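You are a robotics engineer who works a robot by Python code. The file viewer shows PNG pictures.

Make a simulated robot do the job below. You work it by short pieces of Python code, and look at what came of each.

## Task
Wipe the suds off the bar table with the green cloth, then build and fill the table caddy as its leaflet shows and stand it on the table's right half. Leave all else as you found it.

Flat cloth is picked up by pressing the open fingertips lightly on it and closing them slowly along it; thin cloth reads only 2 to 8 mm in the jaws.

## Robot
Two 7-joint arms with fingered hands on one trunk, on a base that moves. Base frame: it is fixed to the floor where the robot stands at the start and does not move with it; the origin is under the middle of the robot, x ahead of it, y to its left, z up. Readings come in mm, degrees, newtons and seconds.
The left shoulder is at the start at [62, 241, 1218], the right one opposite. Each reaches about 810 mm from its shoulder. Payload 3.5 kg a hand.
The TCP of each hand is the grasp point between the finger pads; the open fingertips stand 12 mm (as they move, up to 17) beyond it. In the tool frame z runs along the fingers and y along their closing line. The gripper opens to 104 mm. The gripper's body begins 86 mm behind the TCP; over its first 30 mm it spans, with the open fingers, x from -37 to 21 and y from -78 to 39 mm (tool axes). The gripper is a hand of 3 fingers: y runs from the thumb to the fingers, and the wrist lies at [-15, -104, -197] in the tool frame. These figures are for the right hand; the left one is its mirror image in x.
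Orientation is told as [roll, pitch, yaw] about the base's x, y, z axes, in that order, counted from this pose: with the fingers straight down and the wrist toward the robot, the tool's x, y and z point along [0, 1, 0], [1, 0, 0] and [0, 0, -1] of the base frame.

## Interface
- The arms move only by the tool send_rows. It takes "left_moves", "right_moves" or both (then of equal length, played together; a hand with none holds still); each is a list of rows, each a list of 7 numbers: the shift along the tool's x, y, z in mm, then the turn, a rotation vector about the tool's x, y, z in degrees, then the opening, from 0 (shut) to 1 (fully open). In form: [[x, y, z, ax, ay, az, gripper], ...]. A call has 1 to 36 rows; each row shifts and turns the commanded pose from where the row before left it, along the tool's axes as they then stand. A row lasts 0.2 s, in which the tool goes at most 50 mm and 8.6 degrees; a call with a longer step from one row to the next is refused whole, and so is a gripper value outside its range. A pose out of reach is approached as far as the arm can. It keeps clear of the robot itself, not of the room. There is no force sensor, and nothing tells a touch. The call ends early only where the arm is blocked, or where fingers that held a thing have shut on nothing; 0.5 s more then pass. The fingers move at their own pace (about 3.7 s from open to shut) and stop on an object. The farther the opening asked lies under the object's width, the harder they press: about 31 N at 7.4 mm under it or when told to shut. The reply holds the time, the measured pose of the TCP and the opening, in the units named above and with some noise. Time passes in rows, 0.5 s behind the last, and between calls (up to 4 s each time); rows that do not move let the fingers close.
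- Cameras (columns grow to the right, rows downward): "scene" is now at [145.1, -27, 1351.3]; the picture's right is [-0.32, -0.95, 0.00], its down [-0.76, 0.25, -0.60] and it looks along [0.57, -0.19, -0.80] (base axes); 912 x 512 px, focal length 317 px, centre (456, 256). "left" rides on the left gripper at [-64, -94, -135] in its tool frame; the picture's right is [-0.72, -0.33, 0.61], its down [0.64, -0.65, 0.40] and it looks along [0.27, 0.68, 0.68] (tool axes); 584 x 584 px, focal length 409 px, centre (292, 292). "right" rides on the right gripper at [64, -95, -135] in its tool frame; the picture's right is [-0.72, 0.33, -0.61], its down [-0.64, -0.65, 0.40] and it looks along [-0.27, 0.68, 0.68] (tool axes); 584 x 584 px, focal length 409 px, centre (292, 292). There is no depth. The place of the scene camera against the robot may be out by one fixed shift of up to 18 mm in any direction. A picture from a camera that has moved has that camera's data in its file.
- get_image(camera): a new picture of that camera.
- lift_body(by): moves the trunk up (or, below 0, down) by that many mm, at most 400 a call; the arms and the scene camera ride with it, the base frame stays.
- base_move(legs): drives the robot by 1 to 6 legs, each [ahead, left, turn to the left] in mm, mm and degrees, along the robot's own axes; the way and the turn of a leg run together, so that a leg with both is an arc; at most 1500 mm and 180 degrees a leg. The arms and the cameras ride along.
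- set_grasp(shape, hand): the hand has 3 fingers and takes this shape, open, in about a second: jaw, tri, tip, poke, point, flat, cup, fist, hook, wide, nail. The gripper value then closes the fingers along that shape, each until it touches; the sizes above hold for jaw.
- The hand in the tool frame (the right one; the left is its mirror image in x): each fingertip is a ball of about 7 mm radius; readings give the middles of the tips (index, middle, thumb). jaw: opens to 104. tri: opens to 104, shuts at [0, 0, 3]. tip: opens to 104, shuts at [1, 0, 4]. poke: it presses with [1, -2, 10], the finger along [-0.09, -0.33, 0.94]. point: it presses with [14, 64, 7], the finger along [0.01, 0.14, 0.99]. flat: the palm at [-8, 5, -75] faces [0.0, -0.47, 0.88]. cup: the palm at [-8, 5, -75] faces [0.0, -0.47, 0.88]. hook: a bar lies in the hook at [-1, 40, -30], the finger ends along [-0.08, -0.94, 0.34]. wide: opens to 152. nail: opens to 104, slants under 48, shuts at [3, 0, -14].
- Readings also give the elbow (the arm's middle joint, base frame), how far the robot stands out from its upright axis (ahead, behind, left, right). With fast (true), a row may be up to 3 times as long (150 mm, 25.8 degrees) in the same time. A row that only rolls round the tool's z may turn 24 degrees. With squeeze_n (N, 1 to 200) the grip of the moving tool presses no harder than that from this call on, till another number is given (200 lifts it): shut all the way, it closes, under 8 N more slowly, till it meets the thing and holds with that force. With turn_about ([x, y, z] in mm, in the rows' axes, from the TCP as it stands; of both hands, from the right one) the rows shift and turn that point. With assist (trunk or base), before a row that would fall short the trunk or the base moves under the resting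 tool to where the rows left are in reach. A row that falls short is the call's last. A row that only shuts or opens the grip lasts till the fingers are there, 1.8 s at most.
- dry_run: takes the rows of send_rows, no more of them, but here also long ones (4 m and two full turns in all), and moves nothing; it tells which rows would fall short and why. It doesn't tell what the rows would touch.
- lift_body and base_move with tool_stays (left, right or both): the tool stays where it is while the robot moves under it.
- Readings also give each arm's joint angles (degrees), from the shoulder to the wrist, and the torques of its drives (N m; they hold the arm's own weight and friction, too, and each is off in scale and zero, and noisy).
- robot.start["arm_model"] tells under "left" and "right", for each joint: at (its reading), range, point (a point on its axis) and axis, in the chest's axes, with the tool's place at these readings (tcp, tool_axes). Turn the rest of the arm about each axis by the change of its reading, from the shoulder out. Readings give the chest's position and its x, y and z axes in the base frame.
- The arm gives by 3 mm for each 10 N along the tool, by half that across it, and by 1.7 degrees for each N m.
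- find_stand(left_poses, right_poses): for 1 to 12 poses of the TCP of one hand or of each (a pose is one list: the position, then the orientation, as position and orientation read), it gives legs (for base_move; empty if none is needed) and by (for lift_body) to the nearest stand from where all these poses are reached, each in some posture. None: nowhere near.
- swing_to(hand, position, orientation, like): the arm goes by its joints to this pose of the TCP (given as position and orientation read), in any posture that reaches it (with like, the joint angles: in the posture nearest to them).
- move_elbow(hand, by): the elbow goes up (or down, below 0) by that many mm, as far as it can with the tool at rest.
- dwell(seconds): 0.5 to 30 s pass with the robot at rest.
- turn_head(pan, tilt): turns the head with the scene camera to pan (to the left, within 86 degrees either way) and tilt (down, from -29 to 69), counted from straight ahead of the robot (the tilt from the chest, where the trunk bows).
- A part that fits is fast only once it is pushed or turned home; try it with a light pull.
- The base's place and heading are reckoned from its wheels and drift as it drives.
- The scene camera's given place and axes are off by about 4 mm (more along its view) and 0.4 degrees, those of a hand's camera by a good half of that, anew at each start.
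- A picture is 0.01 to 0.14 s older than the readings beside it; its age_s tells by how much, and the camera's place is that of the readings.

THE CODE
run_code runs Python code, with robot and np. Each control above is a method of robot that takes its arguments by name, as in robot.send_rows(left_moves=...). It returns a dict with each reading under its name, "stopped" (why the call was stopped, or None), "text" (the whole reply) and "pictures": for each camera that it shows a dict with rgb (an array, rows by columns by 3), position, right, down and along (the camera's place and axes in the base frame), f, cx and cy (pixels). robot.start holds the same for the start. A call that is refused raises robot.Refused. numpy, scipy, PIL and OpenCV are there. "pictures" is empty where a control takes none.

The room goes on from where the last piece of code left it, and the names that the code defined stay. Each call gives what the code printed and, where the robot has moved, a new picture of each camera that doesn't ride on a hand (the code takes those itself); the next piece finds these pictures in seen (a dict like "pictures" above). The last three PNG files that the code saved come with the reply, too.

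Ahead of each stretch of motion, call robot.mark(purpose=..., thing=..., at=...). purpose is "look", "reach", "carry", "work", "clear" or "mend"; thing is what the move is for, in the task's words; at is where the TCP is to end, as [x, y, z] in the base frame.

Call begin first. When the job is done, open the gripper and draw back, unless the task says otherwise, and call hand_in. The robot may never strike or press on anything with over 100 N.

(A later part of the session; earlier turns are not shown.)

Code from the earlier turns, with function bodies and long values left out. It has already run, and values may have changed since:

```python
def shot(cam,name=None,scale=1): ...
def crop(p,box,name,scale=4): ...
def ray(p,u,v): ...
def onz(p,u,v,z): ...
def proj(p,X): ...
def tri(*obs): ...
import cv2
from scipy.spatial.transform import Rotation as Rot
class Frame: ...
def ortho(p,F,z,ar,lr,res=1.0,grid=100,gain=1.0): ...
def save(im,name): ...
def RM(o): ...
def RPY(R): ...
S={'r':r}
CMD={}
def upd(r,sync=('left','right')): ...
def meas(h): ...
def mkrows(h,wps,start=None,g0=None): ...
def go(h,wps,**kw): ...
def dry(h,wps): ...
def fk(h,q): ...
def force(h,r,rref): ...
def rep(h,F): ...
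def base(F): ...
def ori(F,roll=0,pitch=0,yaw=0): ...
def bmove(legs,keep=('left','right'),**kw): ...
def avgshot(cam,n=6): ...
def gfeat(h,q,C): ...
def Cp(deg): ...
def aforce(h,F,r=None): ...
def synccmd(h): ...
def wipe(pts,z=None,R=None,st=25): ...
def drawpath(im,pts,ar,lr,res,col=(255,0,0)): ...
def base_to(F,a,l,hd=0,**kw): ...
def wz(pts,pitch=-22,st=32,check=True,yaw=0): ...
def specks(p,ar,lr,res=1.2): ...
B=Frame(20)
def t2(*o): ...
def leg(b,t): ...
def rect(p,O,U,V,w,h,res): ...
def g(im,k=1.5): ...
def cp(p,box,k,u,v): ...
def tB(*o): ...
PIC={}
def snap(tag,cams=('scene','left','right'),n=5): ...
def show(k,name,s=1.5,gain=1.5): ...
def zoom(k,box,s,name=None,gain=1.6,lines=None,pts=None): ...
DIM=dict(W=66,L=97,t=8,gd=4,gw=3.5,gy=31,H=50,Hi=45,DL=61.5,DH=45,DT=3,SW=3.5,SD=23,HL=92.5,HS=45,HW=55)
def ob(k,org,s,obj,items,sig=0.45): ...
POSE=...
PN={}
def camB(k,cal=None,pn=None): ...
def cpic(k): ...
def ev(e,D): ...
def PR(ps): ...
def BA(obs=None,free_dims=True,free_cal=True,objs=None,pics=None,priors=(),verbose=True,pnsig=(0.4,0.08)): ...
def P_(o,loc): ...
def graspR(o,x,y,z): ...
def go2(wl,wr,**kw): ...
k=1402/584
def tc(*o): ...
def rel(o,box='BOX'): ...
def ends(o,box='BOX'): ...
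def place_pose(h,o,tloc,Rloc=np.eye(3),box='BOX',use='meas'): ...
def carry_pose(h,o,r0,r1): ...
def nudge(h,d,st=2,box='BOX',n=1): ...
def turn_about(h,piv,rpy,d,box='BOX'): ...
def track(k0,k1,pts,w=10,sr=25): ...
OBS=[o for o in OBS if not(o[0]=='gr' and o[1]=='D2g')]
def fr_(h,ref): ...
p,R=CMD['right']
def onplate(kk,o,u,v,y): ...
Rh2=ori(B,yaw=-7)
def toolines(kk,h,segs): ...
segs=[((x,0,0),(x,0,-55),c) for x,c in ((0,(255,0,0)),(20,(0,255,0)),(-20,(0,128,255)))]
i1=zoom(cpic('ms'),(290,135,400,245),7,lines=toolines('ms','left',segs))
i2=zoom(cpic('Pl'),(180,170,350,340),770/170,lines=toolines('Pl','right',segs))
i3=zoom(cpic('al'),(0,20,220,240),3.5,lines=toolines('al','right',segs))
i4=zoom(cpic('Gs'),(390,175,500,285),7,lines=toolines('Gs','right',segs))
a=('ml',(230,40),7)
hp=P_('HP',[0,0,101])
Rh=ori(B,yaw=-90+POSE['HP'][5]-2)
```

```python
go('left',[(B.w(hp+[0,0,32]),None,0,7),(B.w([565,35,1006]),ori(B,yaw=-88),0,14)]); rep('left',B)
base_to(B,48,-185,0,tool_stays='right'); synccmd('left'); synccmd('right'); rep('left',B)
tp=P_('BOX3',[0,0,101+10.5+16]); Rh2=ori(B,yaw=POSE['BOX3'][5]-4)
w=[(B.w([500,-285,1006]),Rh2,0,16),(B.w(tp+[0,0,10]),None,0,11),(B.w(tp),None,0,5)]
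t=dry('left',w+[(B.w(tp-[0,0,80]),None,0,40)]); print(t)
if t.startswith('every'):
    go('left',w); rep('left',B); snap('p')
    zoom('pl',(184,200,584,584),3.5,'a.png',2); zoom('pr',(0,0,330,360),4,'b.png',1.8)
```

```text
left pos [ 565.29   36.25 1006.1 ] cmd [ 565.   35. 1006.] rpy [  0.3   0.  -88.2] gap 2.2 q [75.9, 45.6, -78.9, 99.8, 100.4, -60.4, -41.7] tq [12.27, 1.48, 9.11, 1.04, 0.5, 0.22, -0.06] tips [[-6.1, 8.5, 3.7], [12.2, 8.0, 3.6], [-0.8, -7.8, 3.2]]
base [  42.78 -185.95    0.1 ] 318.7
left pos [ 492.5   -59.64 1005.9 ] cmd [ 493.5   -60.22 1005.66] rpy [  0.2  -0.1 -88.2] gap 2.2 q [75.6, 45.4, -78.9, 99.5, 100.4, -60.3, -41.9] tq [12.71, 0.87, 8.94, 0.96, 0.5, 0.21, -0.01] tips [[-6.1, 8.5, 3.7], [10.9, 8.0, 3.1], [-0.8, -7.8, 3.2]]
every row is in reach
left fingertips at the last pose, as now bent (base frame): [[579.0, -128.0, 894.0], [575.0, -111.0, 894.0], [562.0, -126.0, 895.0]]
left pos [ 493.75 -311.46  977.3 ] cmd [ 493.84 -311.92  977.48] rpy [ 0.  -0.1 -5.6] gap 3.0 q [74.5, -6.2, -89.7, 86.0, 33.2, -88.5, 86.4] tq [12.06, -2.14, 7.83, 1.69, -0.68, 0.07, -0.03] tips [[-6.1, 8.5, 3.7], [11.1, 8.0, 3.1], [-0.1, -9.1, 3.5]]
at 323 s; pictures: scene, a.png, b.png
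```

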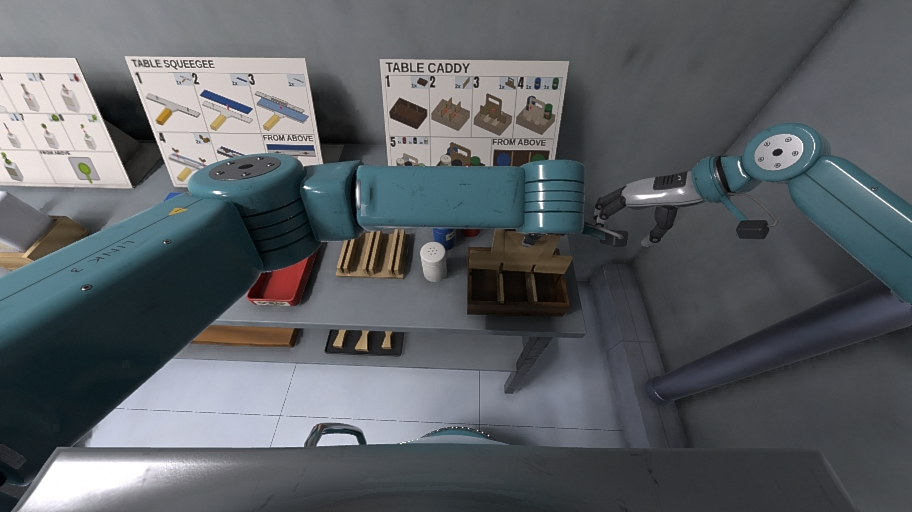

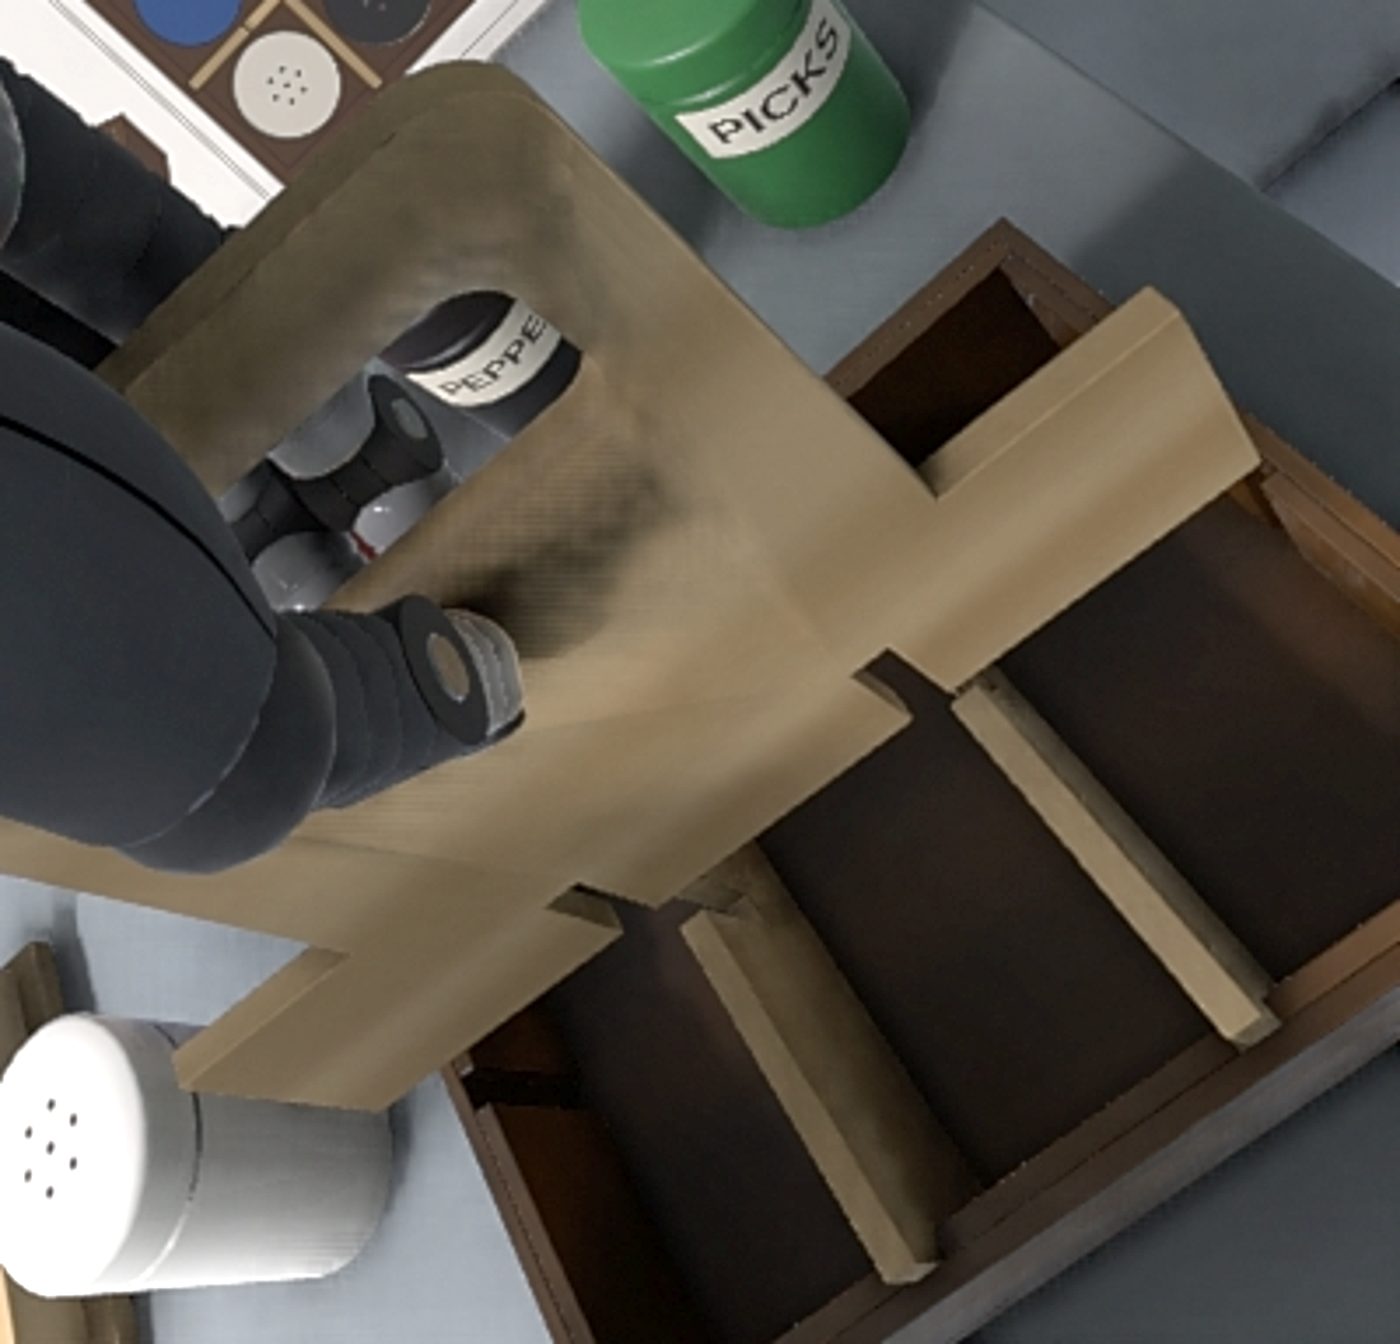

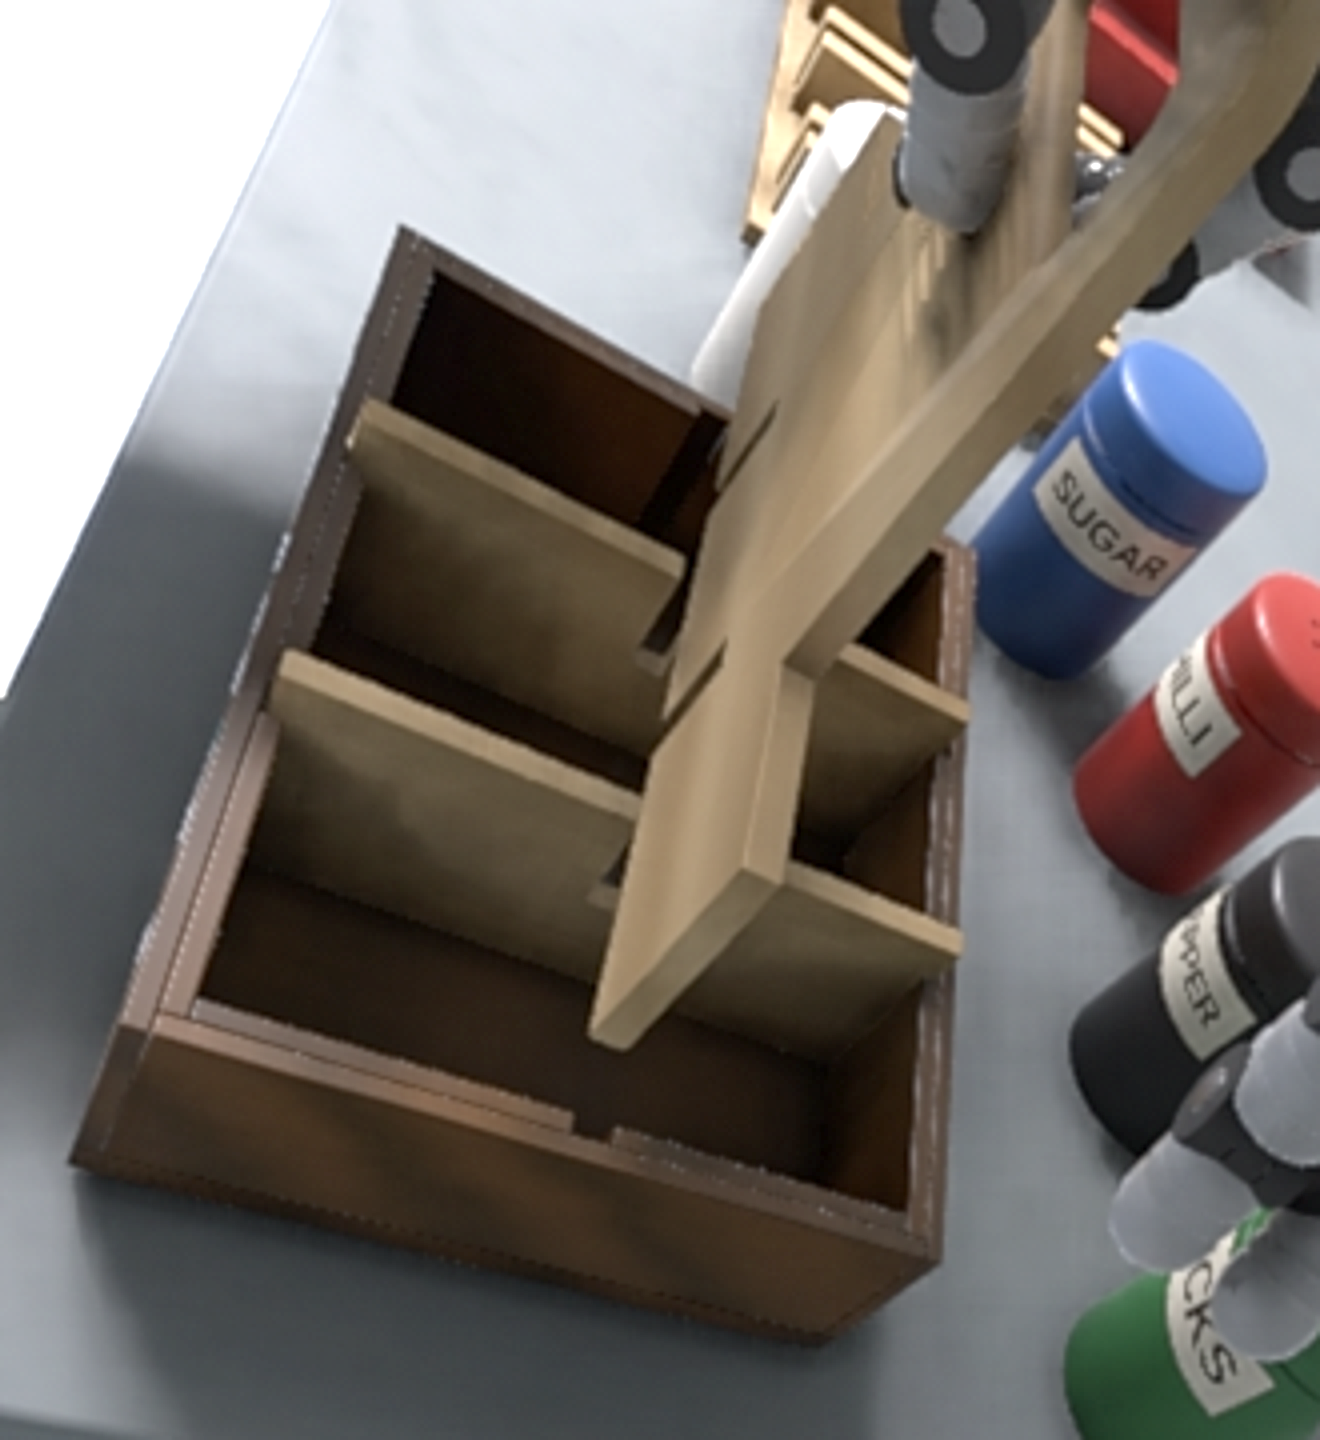

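```python
n0=len(OBS)
POSE['HPm']=np.array([495,-312,876,0,0,88.4]); POSE['BOX4']=np.array(POSE['BOX3']).copy()
ob('pl',(184,200),3.5,'HPm',[('-HL,DT,0',1262,462),('-HL,DT,HS',1176,307),('-HL,-DT,HS',1152,284),('-HW,DT,HS',937,497),('HL,DT,0',381,1111),('HL,DT,HS',184,1090),('HL,-DT,HS',171,1053),('HW,DT,HS',351,953)])
ob('pl',(184,200),3.5,'BOX4',[('W,-L,0',1003,215),('W-t,-L+t,0',999,266),('-gw,L-t,0',491,1102),('-gw,L-t+gd,0',474,1112),('gw,L-t+gd,0',459,1074),('-gw,-L+t,0',1262,484),('-gw,-L+t-gd,0',1278,472)])
ob('pr',(0,0),4,'HPm',[('-HL,DT,0',587,1040),('-HL,-DT,0',626,1052),('-HL,DT,HS',742,869),('-HL,-DT,HS',783,884),('-HW,DT,HS',781,662),('-HW,-DT,HS',817,679),('HL,DT,HS',886,111)])
ob('pr',(0,0),4,'BOX4',[('-W,L,0',401,223),('-W+t,L-t,0',435,270),('-W,-L,0',116,1024),('W,-L,0',941,1262),('-W,-L,-H',66,1163),('W,-L,-H',820,1347),('W,L,0',977,550),('-gw,-L+t,0',575,1112),('gw,-L+t,0',616,1124),('-gw,L-t,0',700,414),('W-t,-L+t,0',906,1212)])
OB4=OBS[n0:]
BA(obs=OB4,free_dims=False,free_cal=False)
t_,R_=rel('HPm','BOX4'); print(t_,Rot.from_matrix(R_).as_euler('xyz',degrees=True))
for e in ([-93,0,0],[93,0,0],[0,0,100]): print(e,t_+R_@np.array(e))
show('pl','a.png',2,1.5); show('pr','b.png',2,1.5); show('ps','c.png',1.6,1.2)
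```

```text
rms px 0.5078306337443095
P BOX4 [ 494.46 -311.86  849.51   -0.02   -0.1    -1.58] +- [0.43 0.41 0.43 0.08 0.1  0.08]
P HPm [ 490.87 -309.39  875.46    1.82   -0.95   86.4 ] +- [0.43 0.41 0.4  0.21 0.11 0.09]
N pl [-0.04  0.18 -0.09 -0.01 -0.04  0.02] +- [0.34 0.35 0.34 0.07 0.07 0.06]
N pr [ 0.11  0.17  0.03 -0.05 -0.07  0.04] +- [0.34 0.35 0.34 0.06 0.07 0.07]
  out ('pr', 'HPm', '-HL,DT,0') [ 0.78 -1.27]
[-3.61  2.36 25.96] [ 1.92 -0.96 87.98]
[-93, 0, 0] [ -6.89 -90.57  24.39]
[93, 0, 0] [-0.33 95.29 27.52]
[0, 0, 100] [ -0.32   0.56 125.89]
at 323 s; pictures: a.png, b.png, c.png
```

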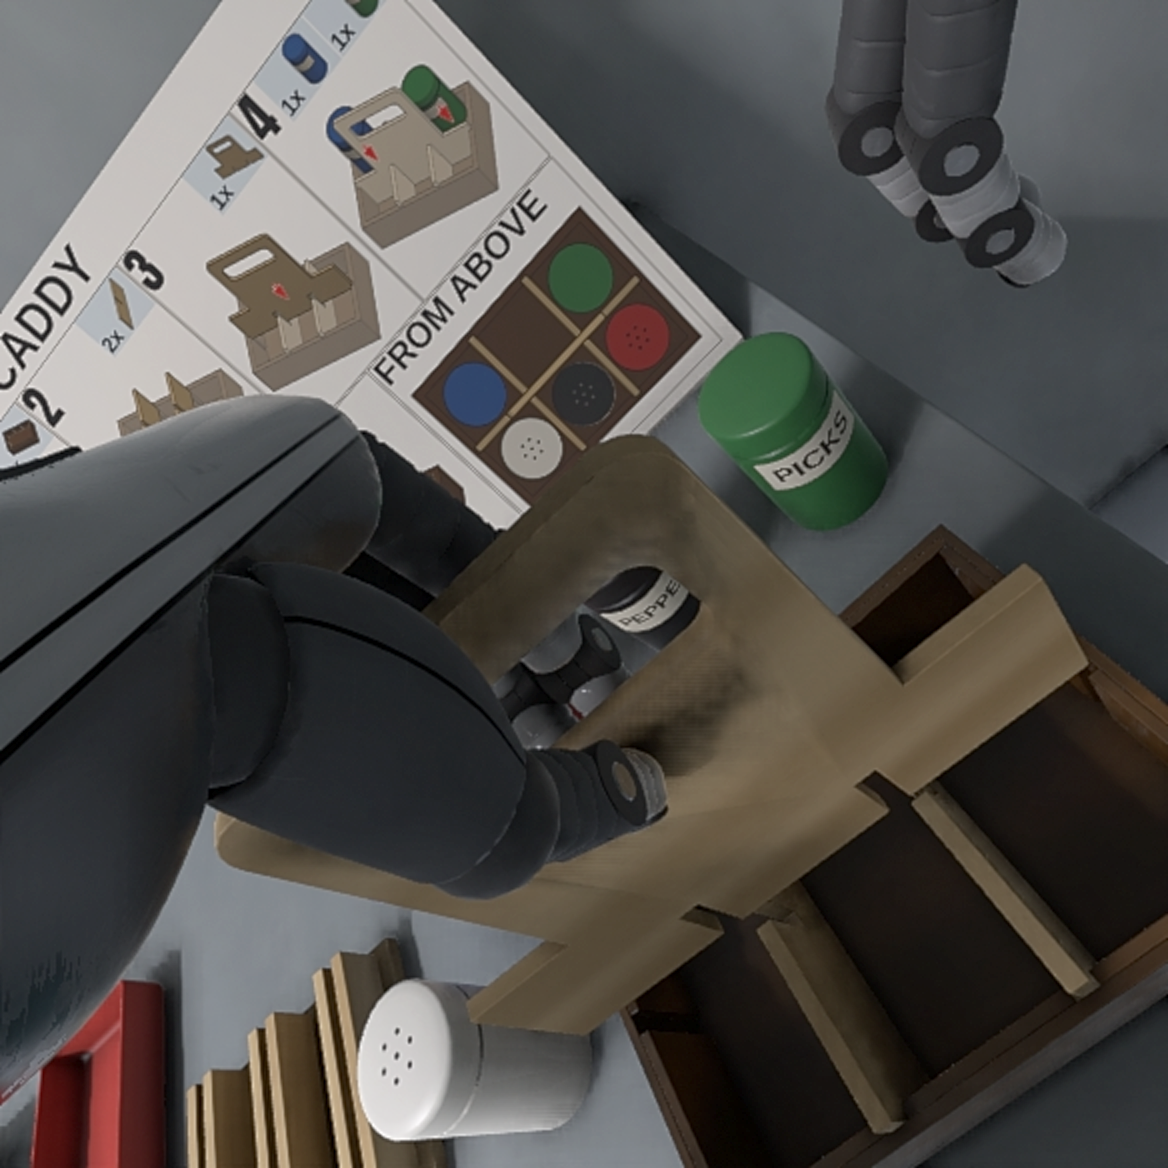

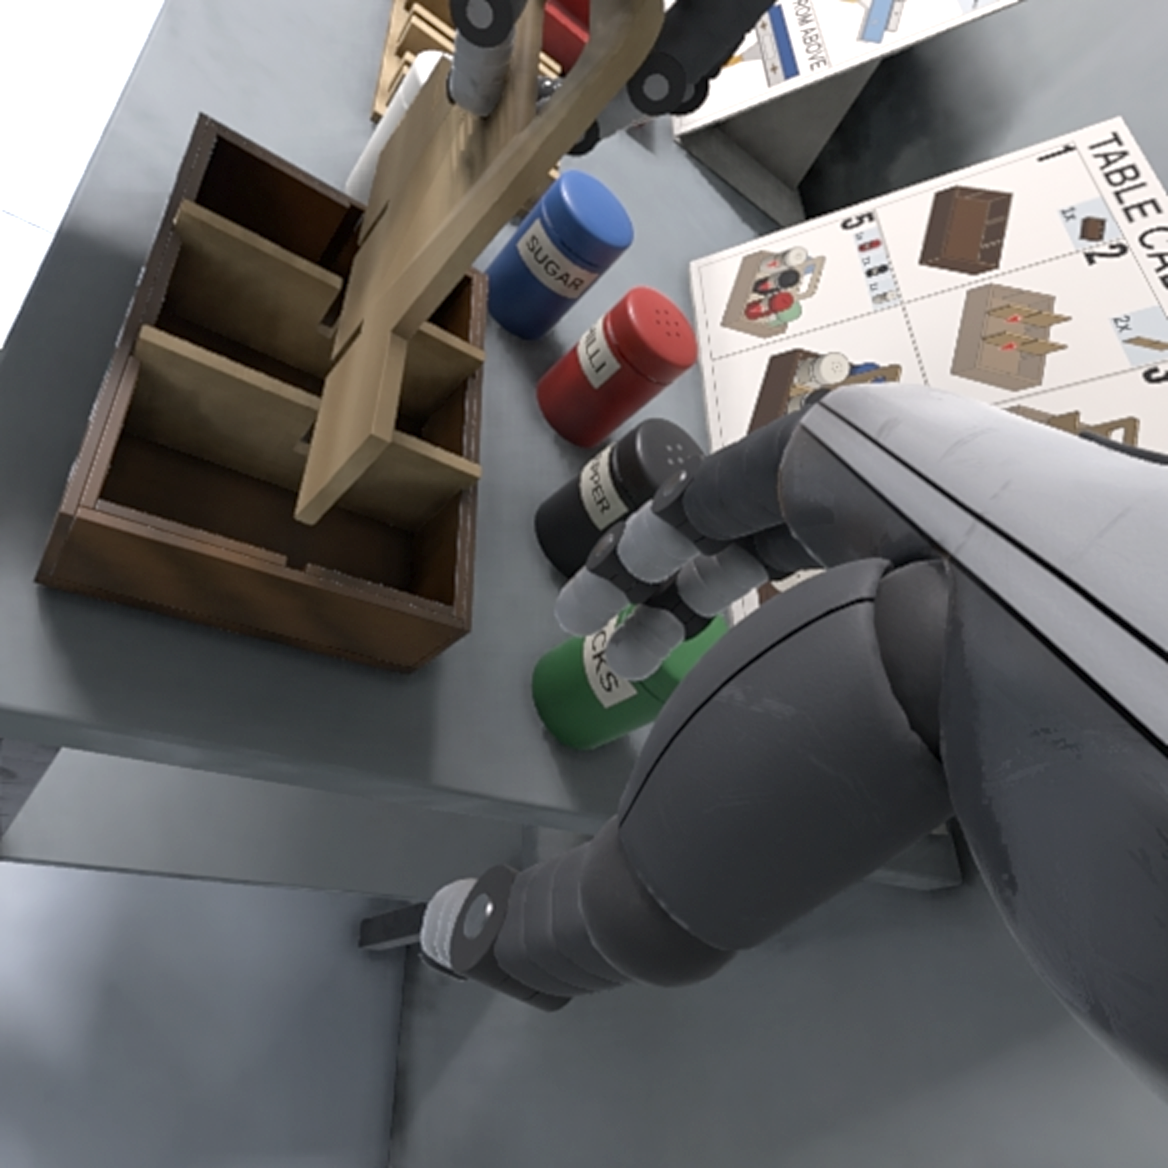

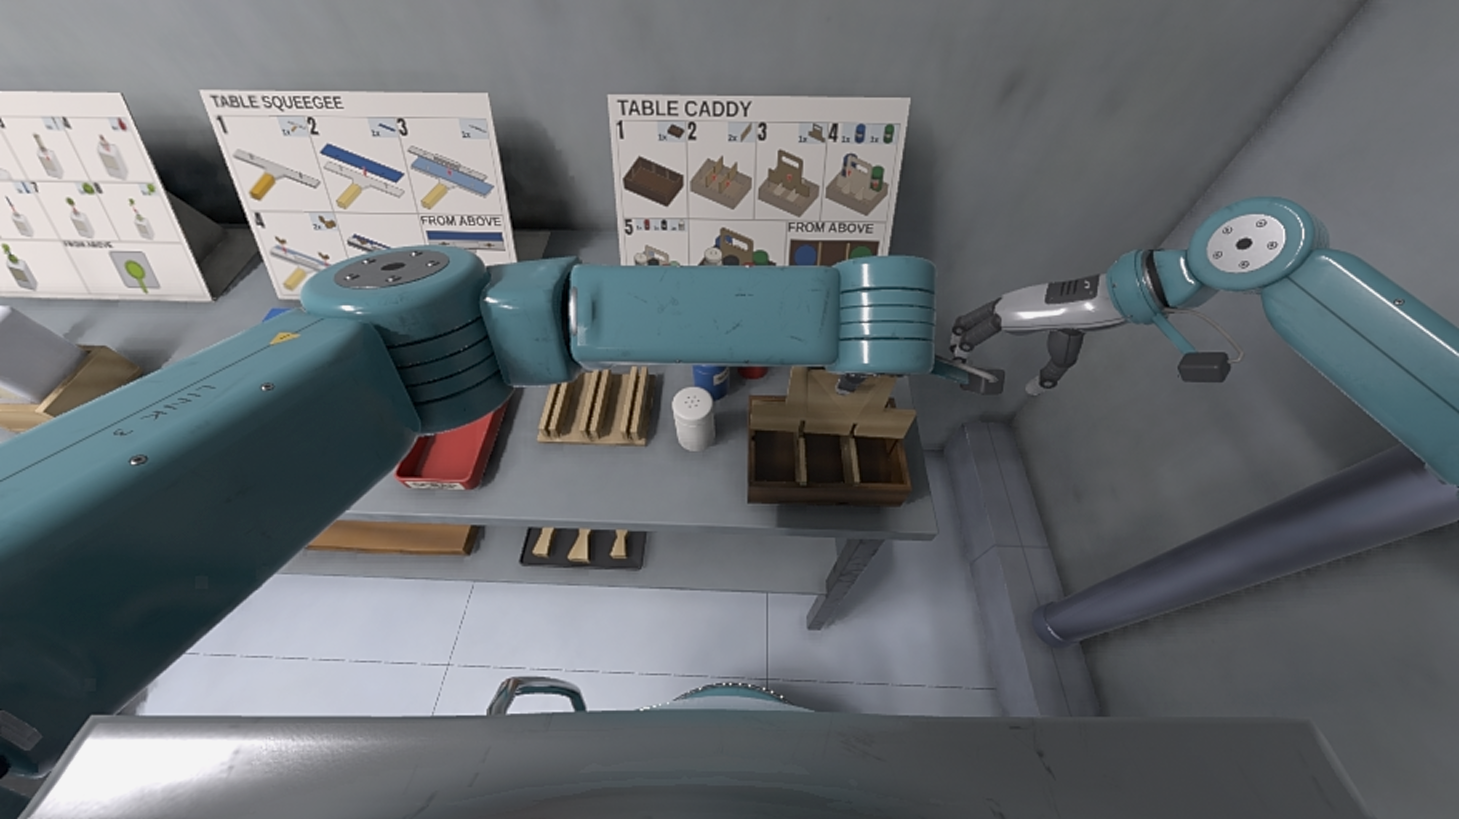

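```python
Rz90=Rot.from_euler('z',90,degrees=True).as_matrix()
print(B.l(CMD['left'][0]),B.l(meas('left')[0]))
p,R=place_pose('left','HPm',[-0.5,0,14],Rz90,box='BOX4',use='cmd')
print(B.l(p),RPY(R))
robot.mark(purpose='carry',thing='caddy handle plate',at=[float(x) for x in p-[0,0,54]])
r0=S['r']
go('left',[(p,R,None,4,3)]); rep('left',B)
snap('q')
POSE['HPq']=np.array([*P_('BOX4',[-0.5,0,14]),0,0,88.42])
def lines_for(o,segs,c): return [(P_(o,ev(a,DIM)),P_(o,ev(b,DIM)),c) for a,b in segs]
zoom('ql',(184,200,584,584),3.5,'a.png',1.8); zoom('qr',(0,0,300,350),4,'b.png',1.8)
```

```text
[ 493.84 -311.92  977.48] [ 493.75 -311.46  977.3 ]
[ 493.62 -312.45  965.6 ] [-0.9  -1.95 16.46]
left pos [ 493.55 -312.02  964.9 ] cmd [ 493.62 -312.45  965.6 ] rpy [-0.8 -1.9 -3.4] gap 3.7 q [72.7, -6.5, -91.3, 85.8, 29.6, -88.5, 89.9] tq [11.86, -3.26, 7.61, 1.57, -0.78, -0.03, 0.0] tips [[-7.0, 6.2, 3.0], [11.1, 8.0, 3.1], [-0.1, -9.1, 3.5]]
at 324 s; pictures: scene, a.png, b.png
```

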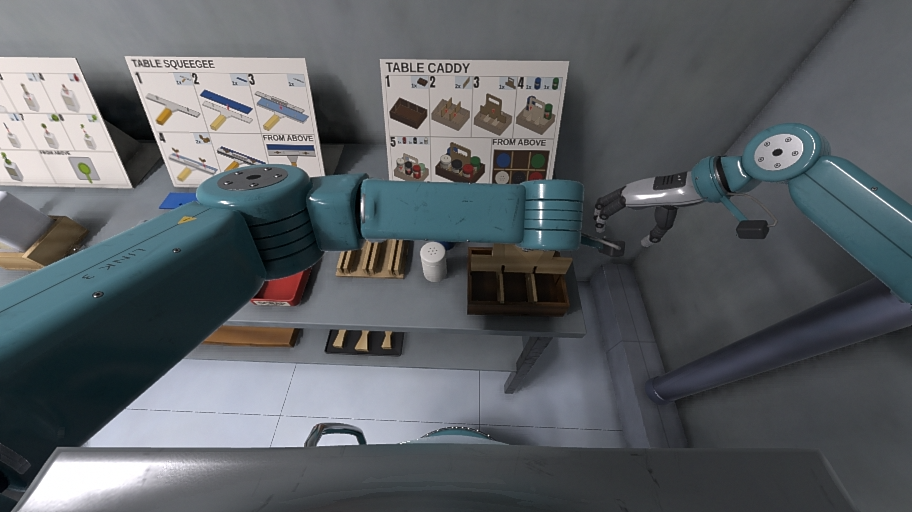

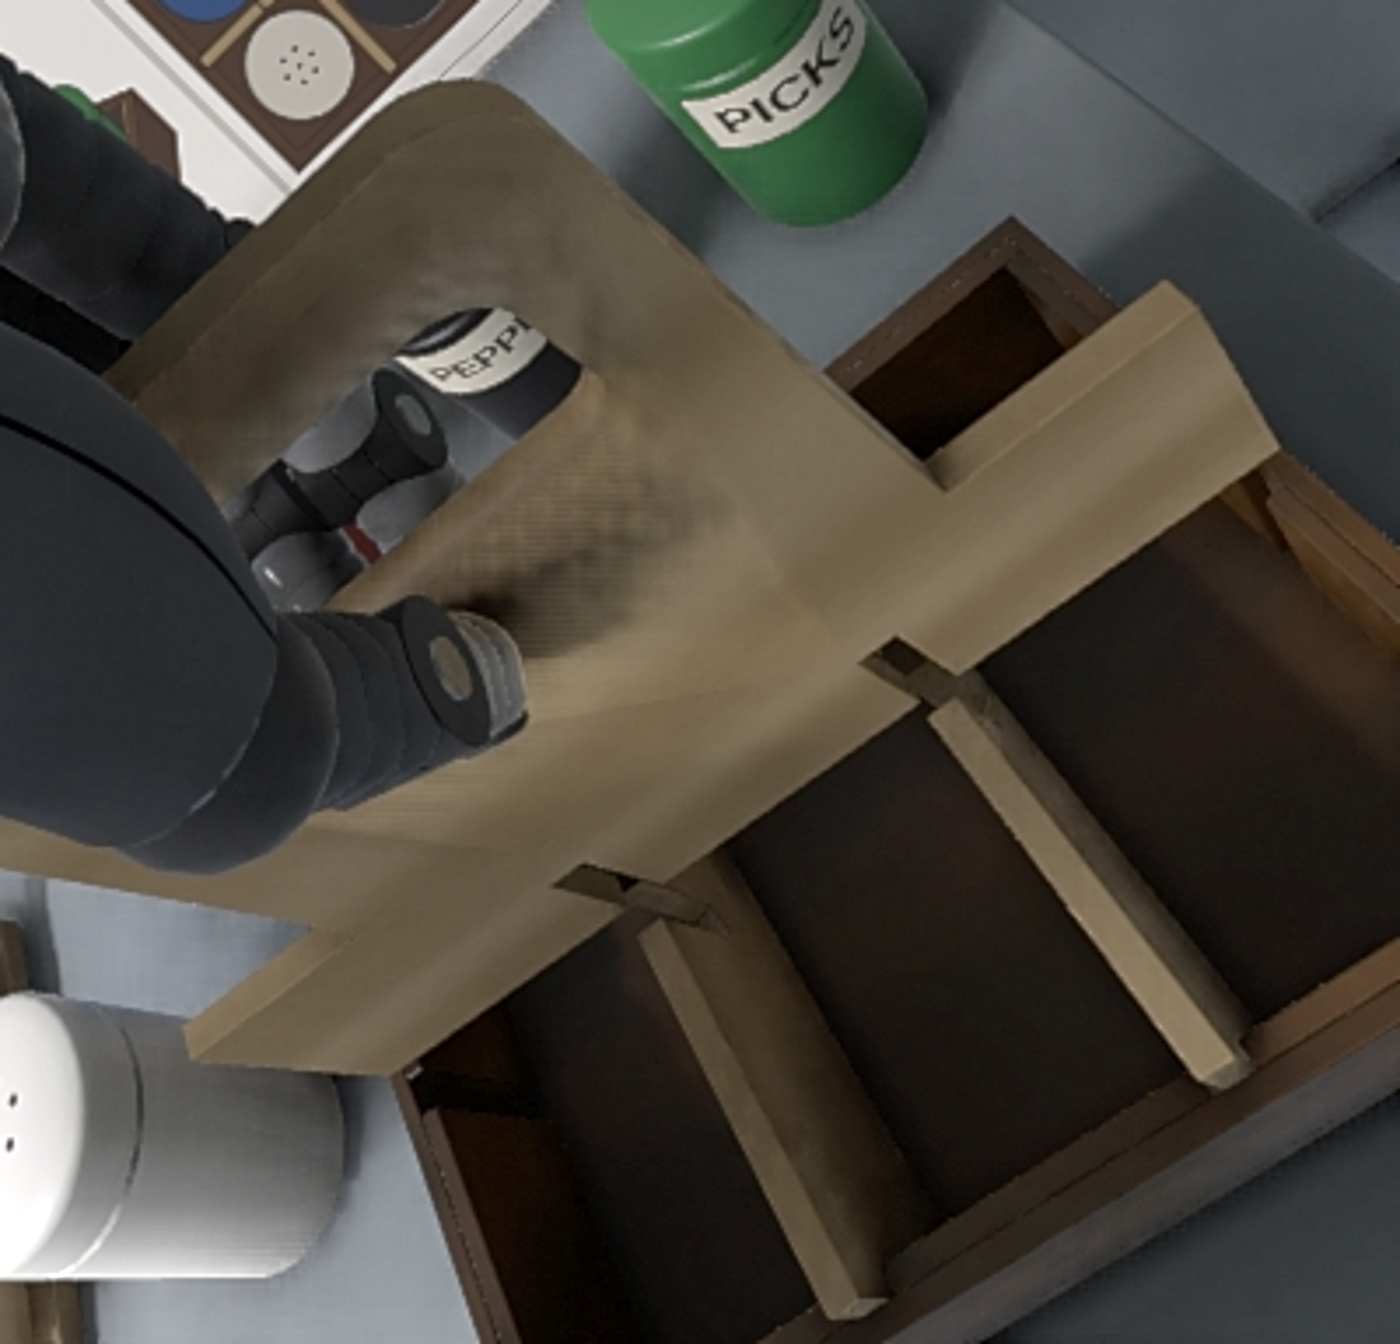

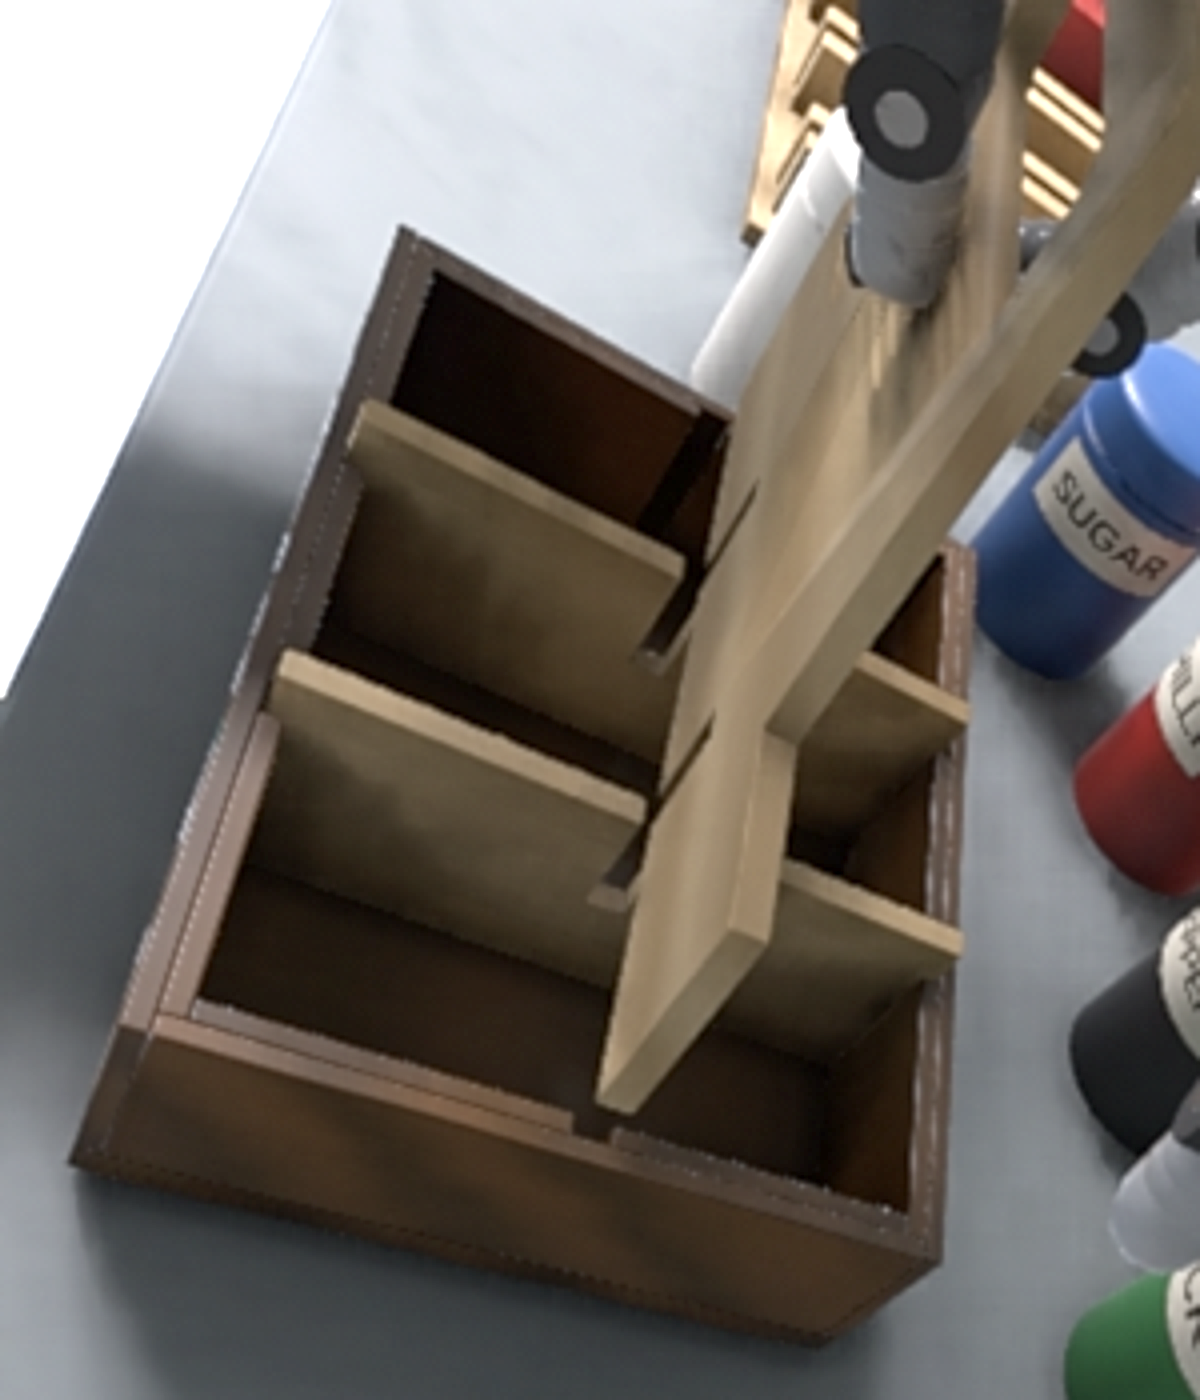

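```python
n1=len(OBS)
ob('ql',(184,200),3.5,'HPq',[('-HL,DT,0',1282,446),('-HL,DT,HS',1196,307),('-HL,-DT,HS',1167,280),('-HW,DT,HS',948,491),('-HW,-DT,HS',924,463),('HL,DT,0',390,1077),('HL,DT,HS',195,1061),('HL,-DT,HS',183,1026),('HW,DT,HS',358,935)])
ob('ql',(184,200),3.5,'BOX4',[('W,-L,0',1011,214),('W-t,-L+t,0',1006,266),('-gw,L-t,0',440,1108),('-gw,L-t+gd,0',423,1118),('gw,L-t+gd,0',408,1079),('-gw,-L+t,0',1268,494),('-gw,-L+t-gd,0',1285,482)])
ob('qr',(0,0),4,'HPq',[('-HL,DT,0',597,1103),('-HL,-DT,0',634,1114),('-HL,DT,HS',727,929),('-HL,-DT,HS',768,943),('-HW,DT,HS',763,728),('-HW,-DT,HS',798,745),('HL,DT,HS',847,206)])
ob('qr',(0,0),4,'BOX4',[('-W,L,0',401,223),('-W+t,L-t,0',435,270),('-W,-L,0',116,1024),('W,-L,0',941,1262),('-W,-L,-H',66,1163),('W,-L,-H',820,1347),('W,L,0',977,550),('-gw,-L+t,0',575,1112),('gw,-L+t,0',616,1124),('-gw,L-t,0',700,414),('W-t,-L+t,0',906,1212)])
BA(obs=OBS[n0:],free_dims=False,free_cal=False)
def hp(o,box='BOX4'):
    t_,R_=rel(o,box); print(t_,Rot.from_matrix(R_).as_euler('xyz',degrees=True))
    for e in ([-93,0,0],[93,0,0],[0,0,100]): print(e,t_+R_@np.array(e))
hp('HPq')
r=robot.get_image(camera='left'); print(r['text'][:600] if 'text' in r else r.keys())
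snap('r',('left',)); zoom('rl',(184,200,584,584),3.5,'a.png',1.8)
```

```text
rms px 0.5420259048875019
P BOX4 [ 494.6  -311.63  849.71   -0.02   -0.11   -1.5 ] +- [0.31 0.3  0.31 0.07 0.09 0.06]
P HPm [ 491.01 -309.16  875.64    1.79   -0.97   86.45] +- [0.34 0.32 0.34 0.21 0.11 0.08]
P HPq [ 496.12 -314.25  862.37   -1.54    1.37   86.64] +- [0.34 0.33 0.36 0.2  0.12 0.09]
N pl [-0.19  0.17 -0.1  -0.03 -0.09 -0.01] +- [0.33 0.32 0.3  0.06 0.07 0.06]
N pr [ 0.28  0.09  0.09 -0.01 -0.05 -0.  ] +- [0.33 0.31 0.32 0.06 0.06 0.06]
N ql [ 0.27  0.42 -0.02  0.04  0.08  0.09] +- [0.33 0.35 0.31 0.07 0.07 0.07]
N qr [ 0.19  0.21 -0.13 -0.   -0.02  0.02] +- [0.32 0.32 0.32 0.06 0.06 0.06]
  out ('pr', 'HPm', '-HL,DT,0') [ 0.79 -1.28]
  out ('ql', 'BOX4', '-gw,-L+t,0') [-0.48  1.82]
  out ('qr', 'HPq', 'HL,DT,HS') [ 0.55 -1.93]
[ 1.61 -2.58 12.65] [-1.43  1.35 88.14]
[-93, 0, 0] [ -1.41 -95.51  14.85]
[93, 0, 0] [ 4.62 90.34 10.46]
[0, 0, 100] [ -0.81  -0.14 112.59]
taken
at 324 s; pictures: a.png
```

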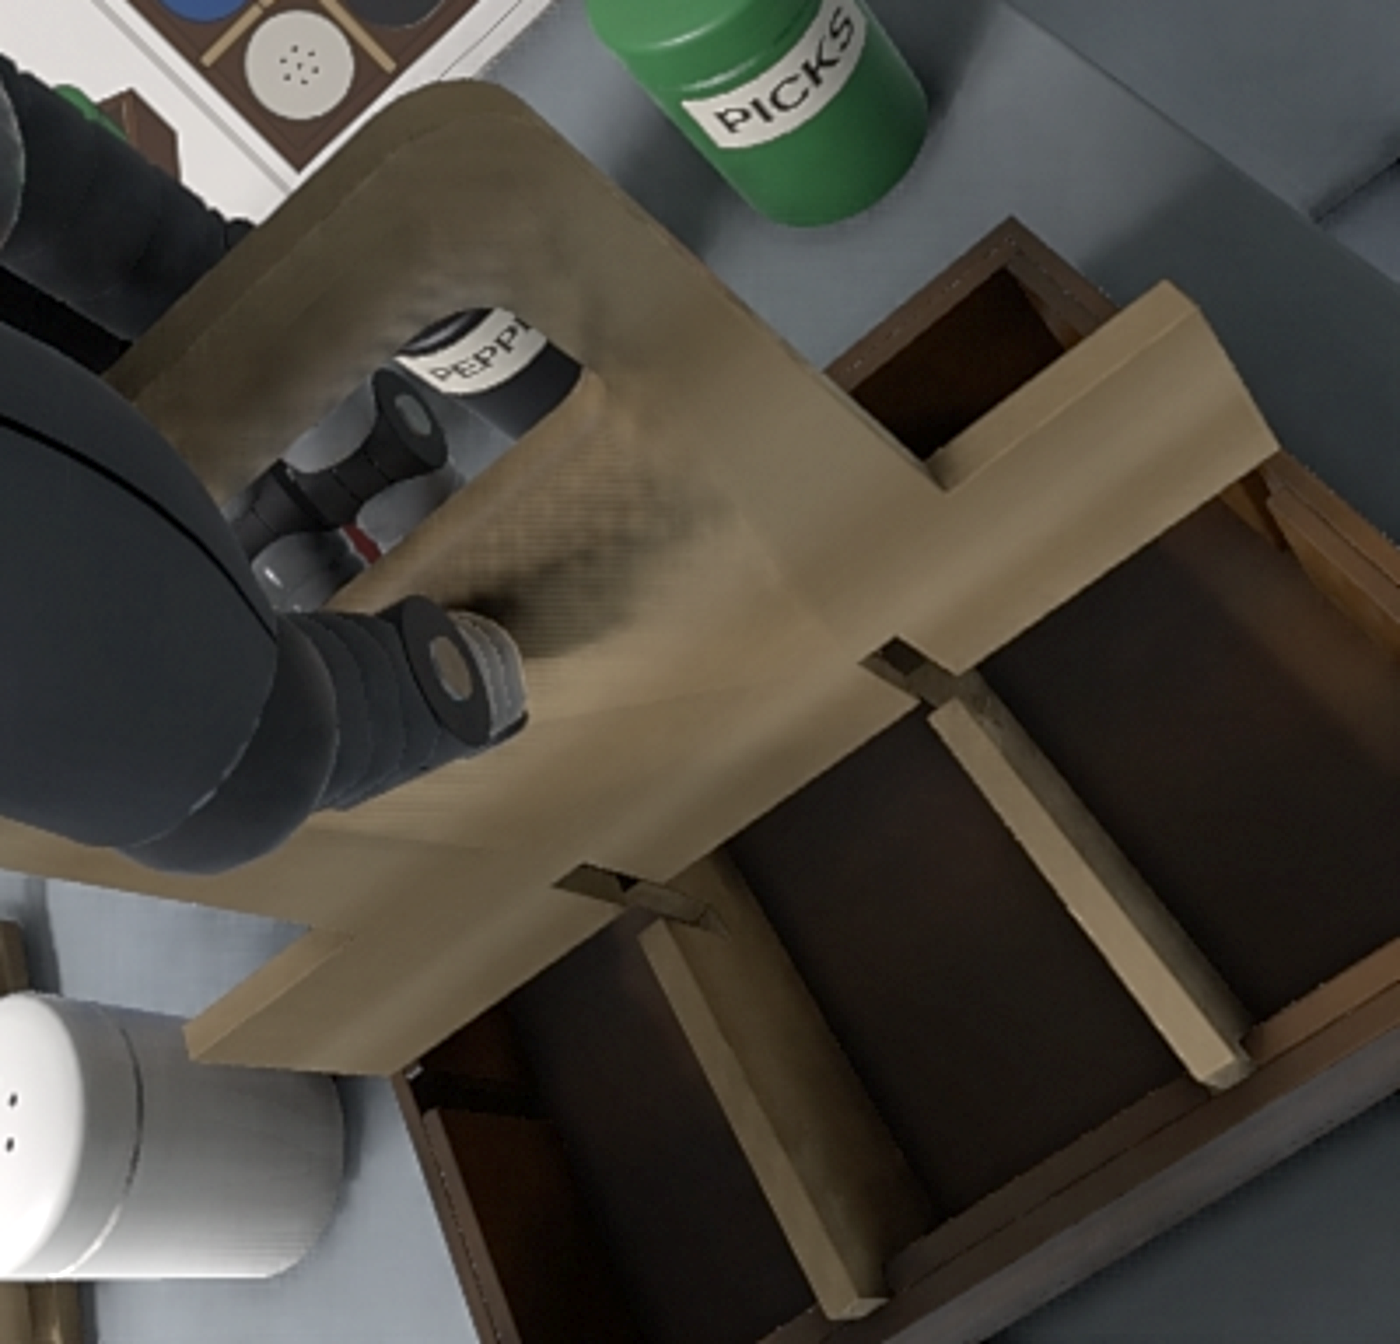

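```python
p,R=place_pose('left','HPq',[-0.5,0,13],Rz90,box='BOX4',use='cmd')
print(B.l(p),RPY(R))
go('left',[(p,R,None,4,3)]); rep('left',B)
snap('s')
zoom('sl',(184,200,584,584),3.5,'a.png',1.8); zoom('sr',(0,0,300,350),4,'b.png',1.8)
```

```text
[ 494.03 -312.39  965.99] [ 0.44 -0.51 18.27]
left pos [ 494.13 -311.59  967.8 ] cmd [ 494.03 -312.39  965.99] rpy [ 0.5 -0.5 -1.5] gap 3.7 q [73.1, -8.1, -90.3, 83.2, 31.4, -90.4, 89.3] tq [11.99, -2.42, 7.27, 2.06, -0.76, 0.07, -0.02] tips [[-7.0, 6.2, 3.0], [11.1, 8.0, 3.1], [-0.1, -9.1, 3.5]]
at 325 s; pictures: scene, a.png, b.png
```

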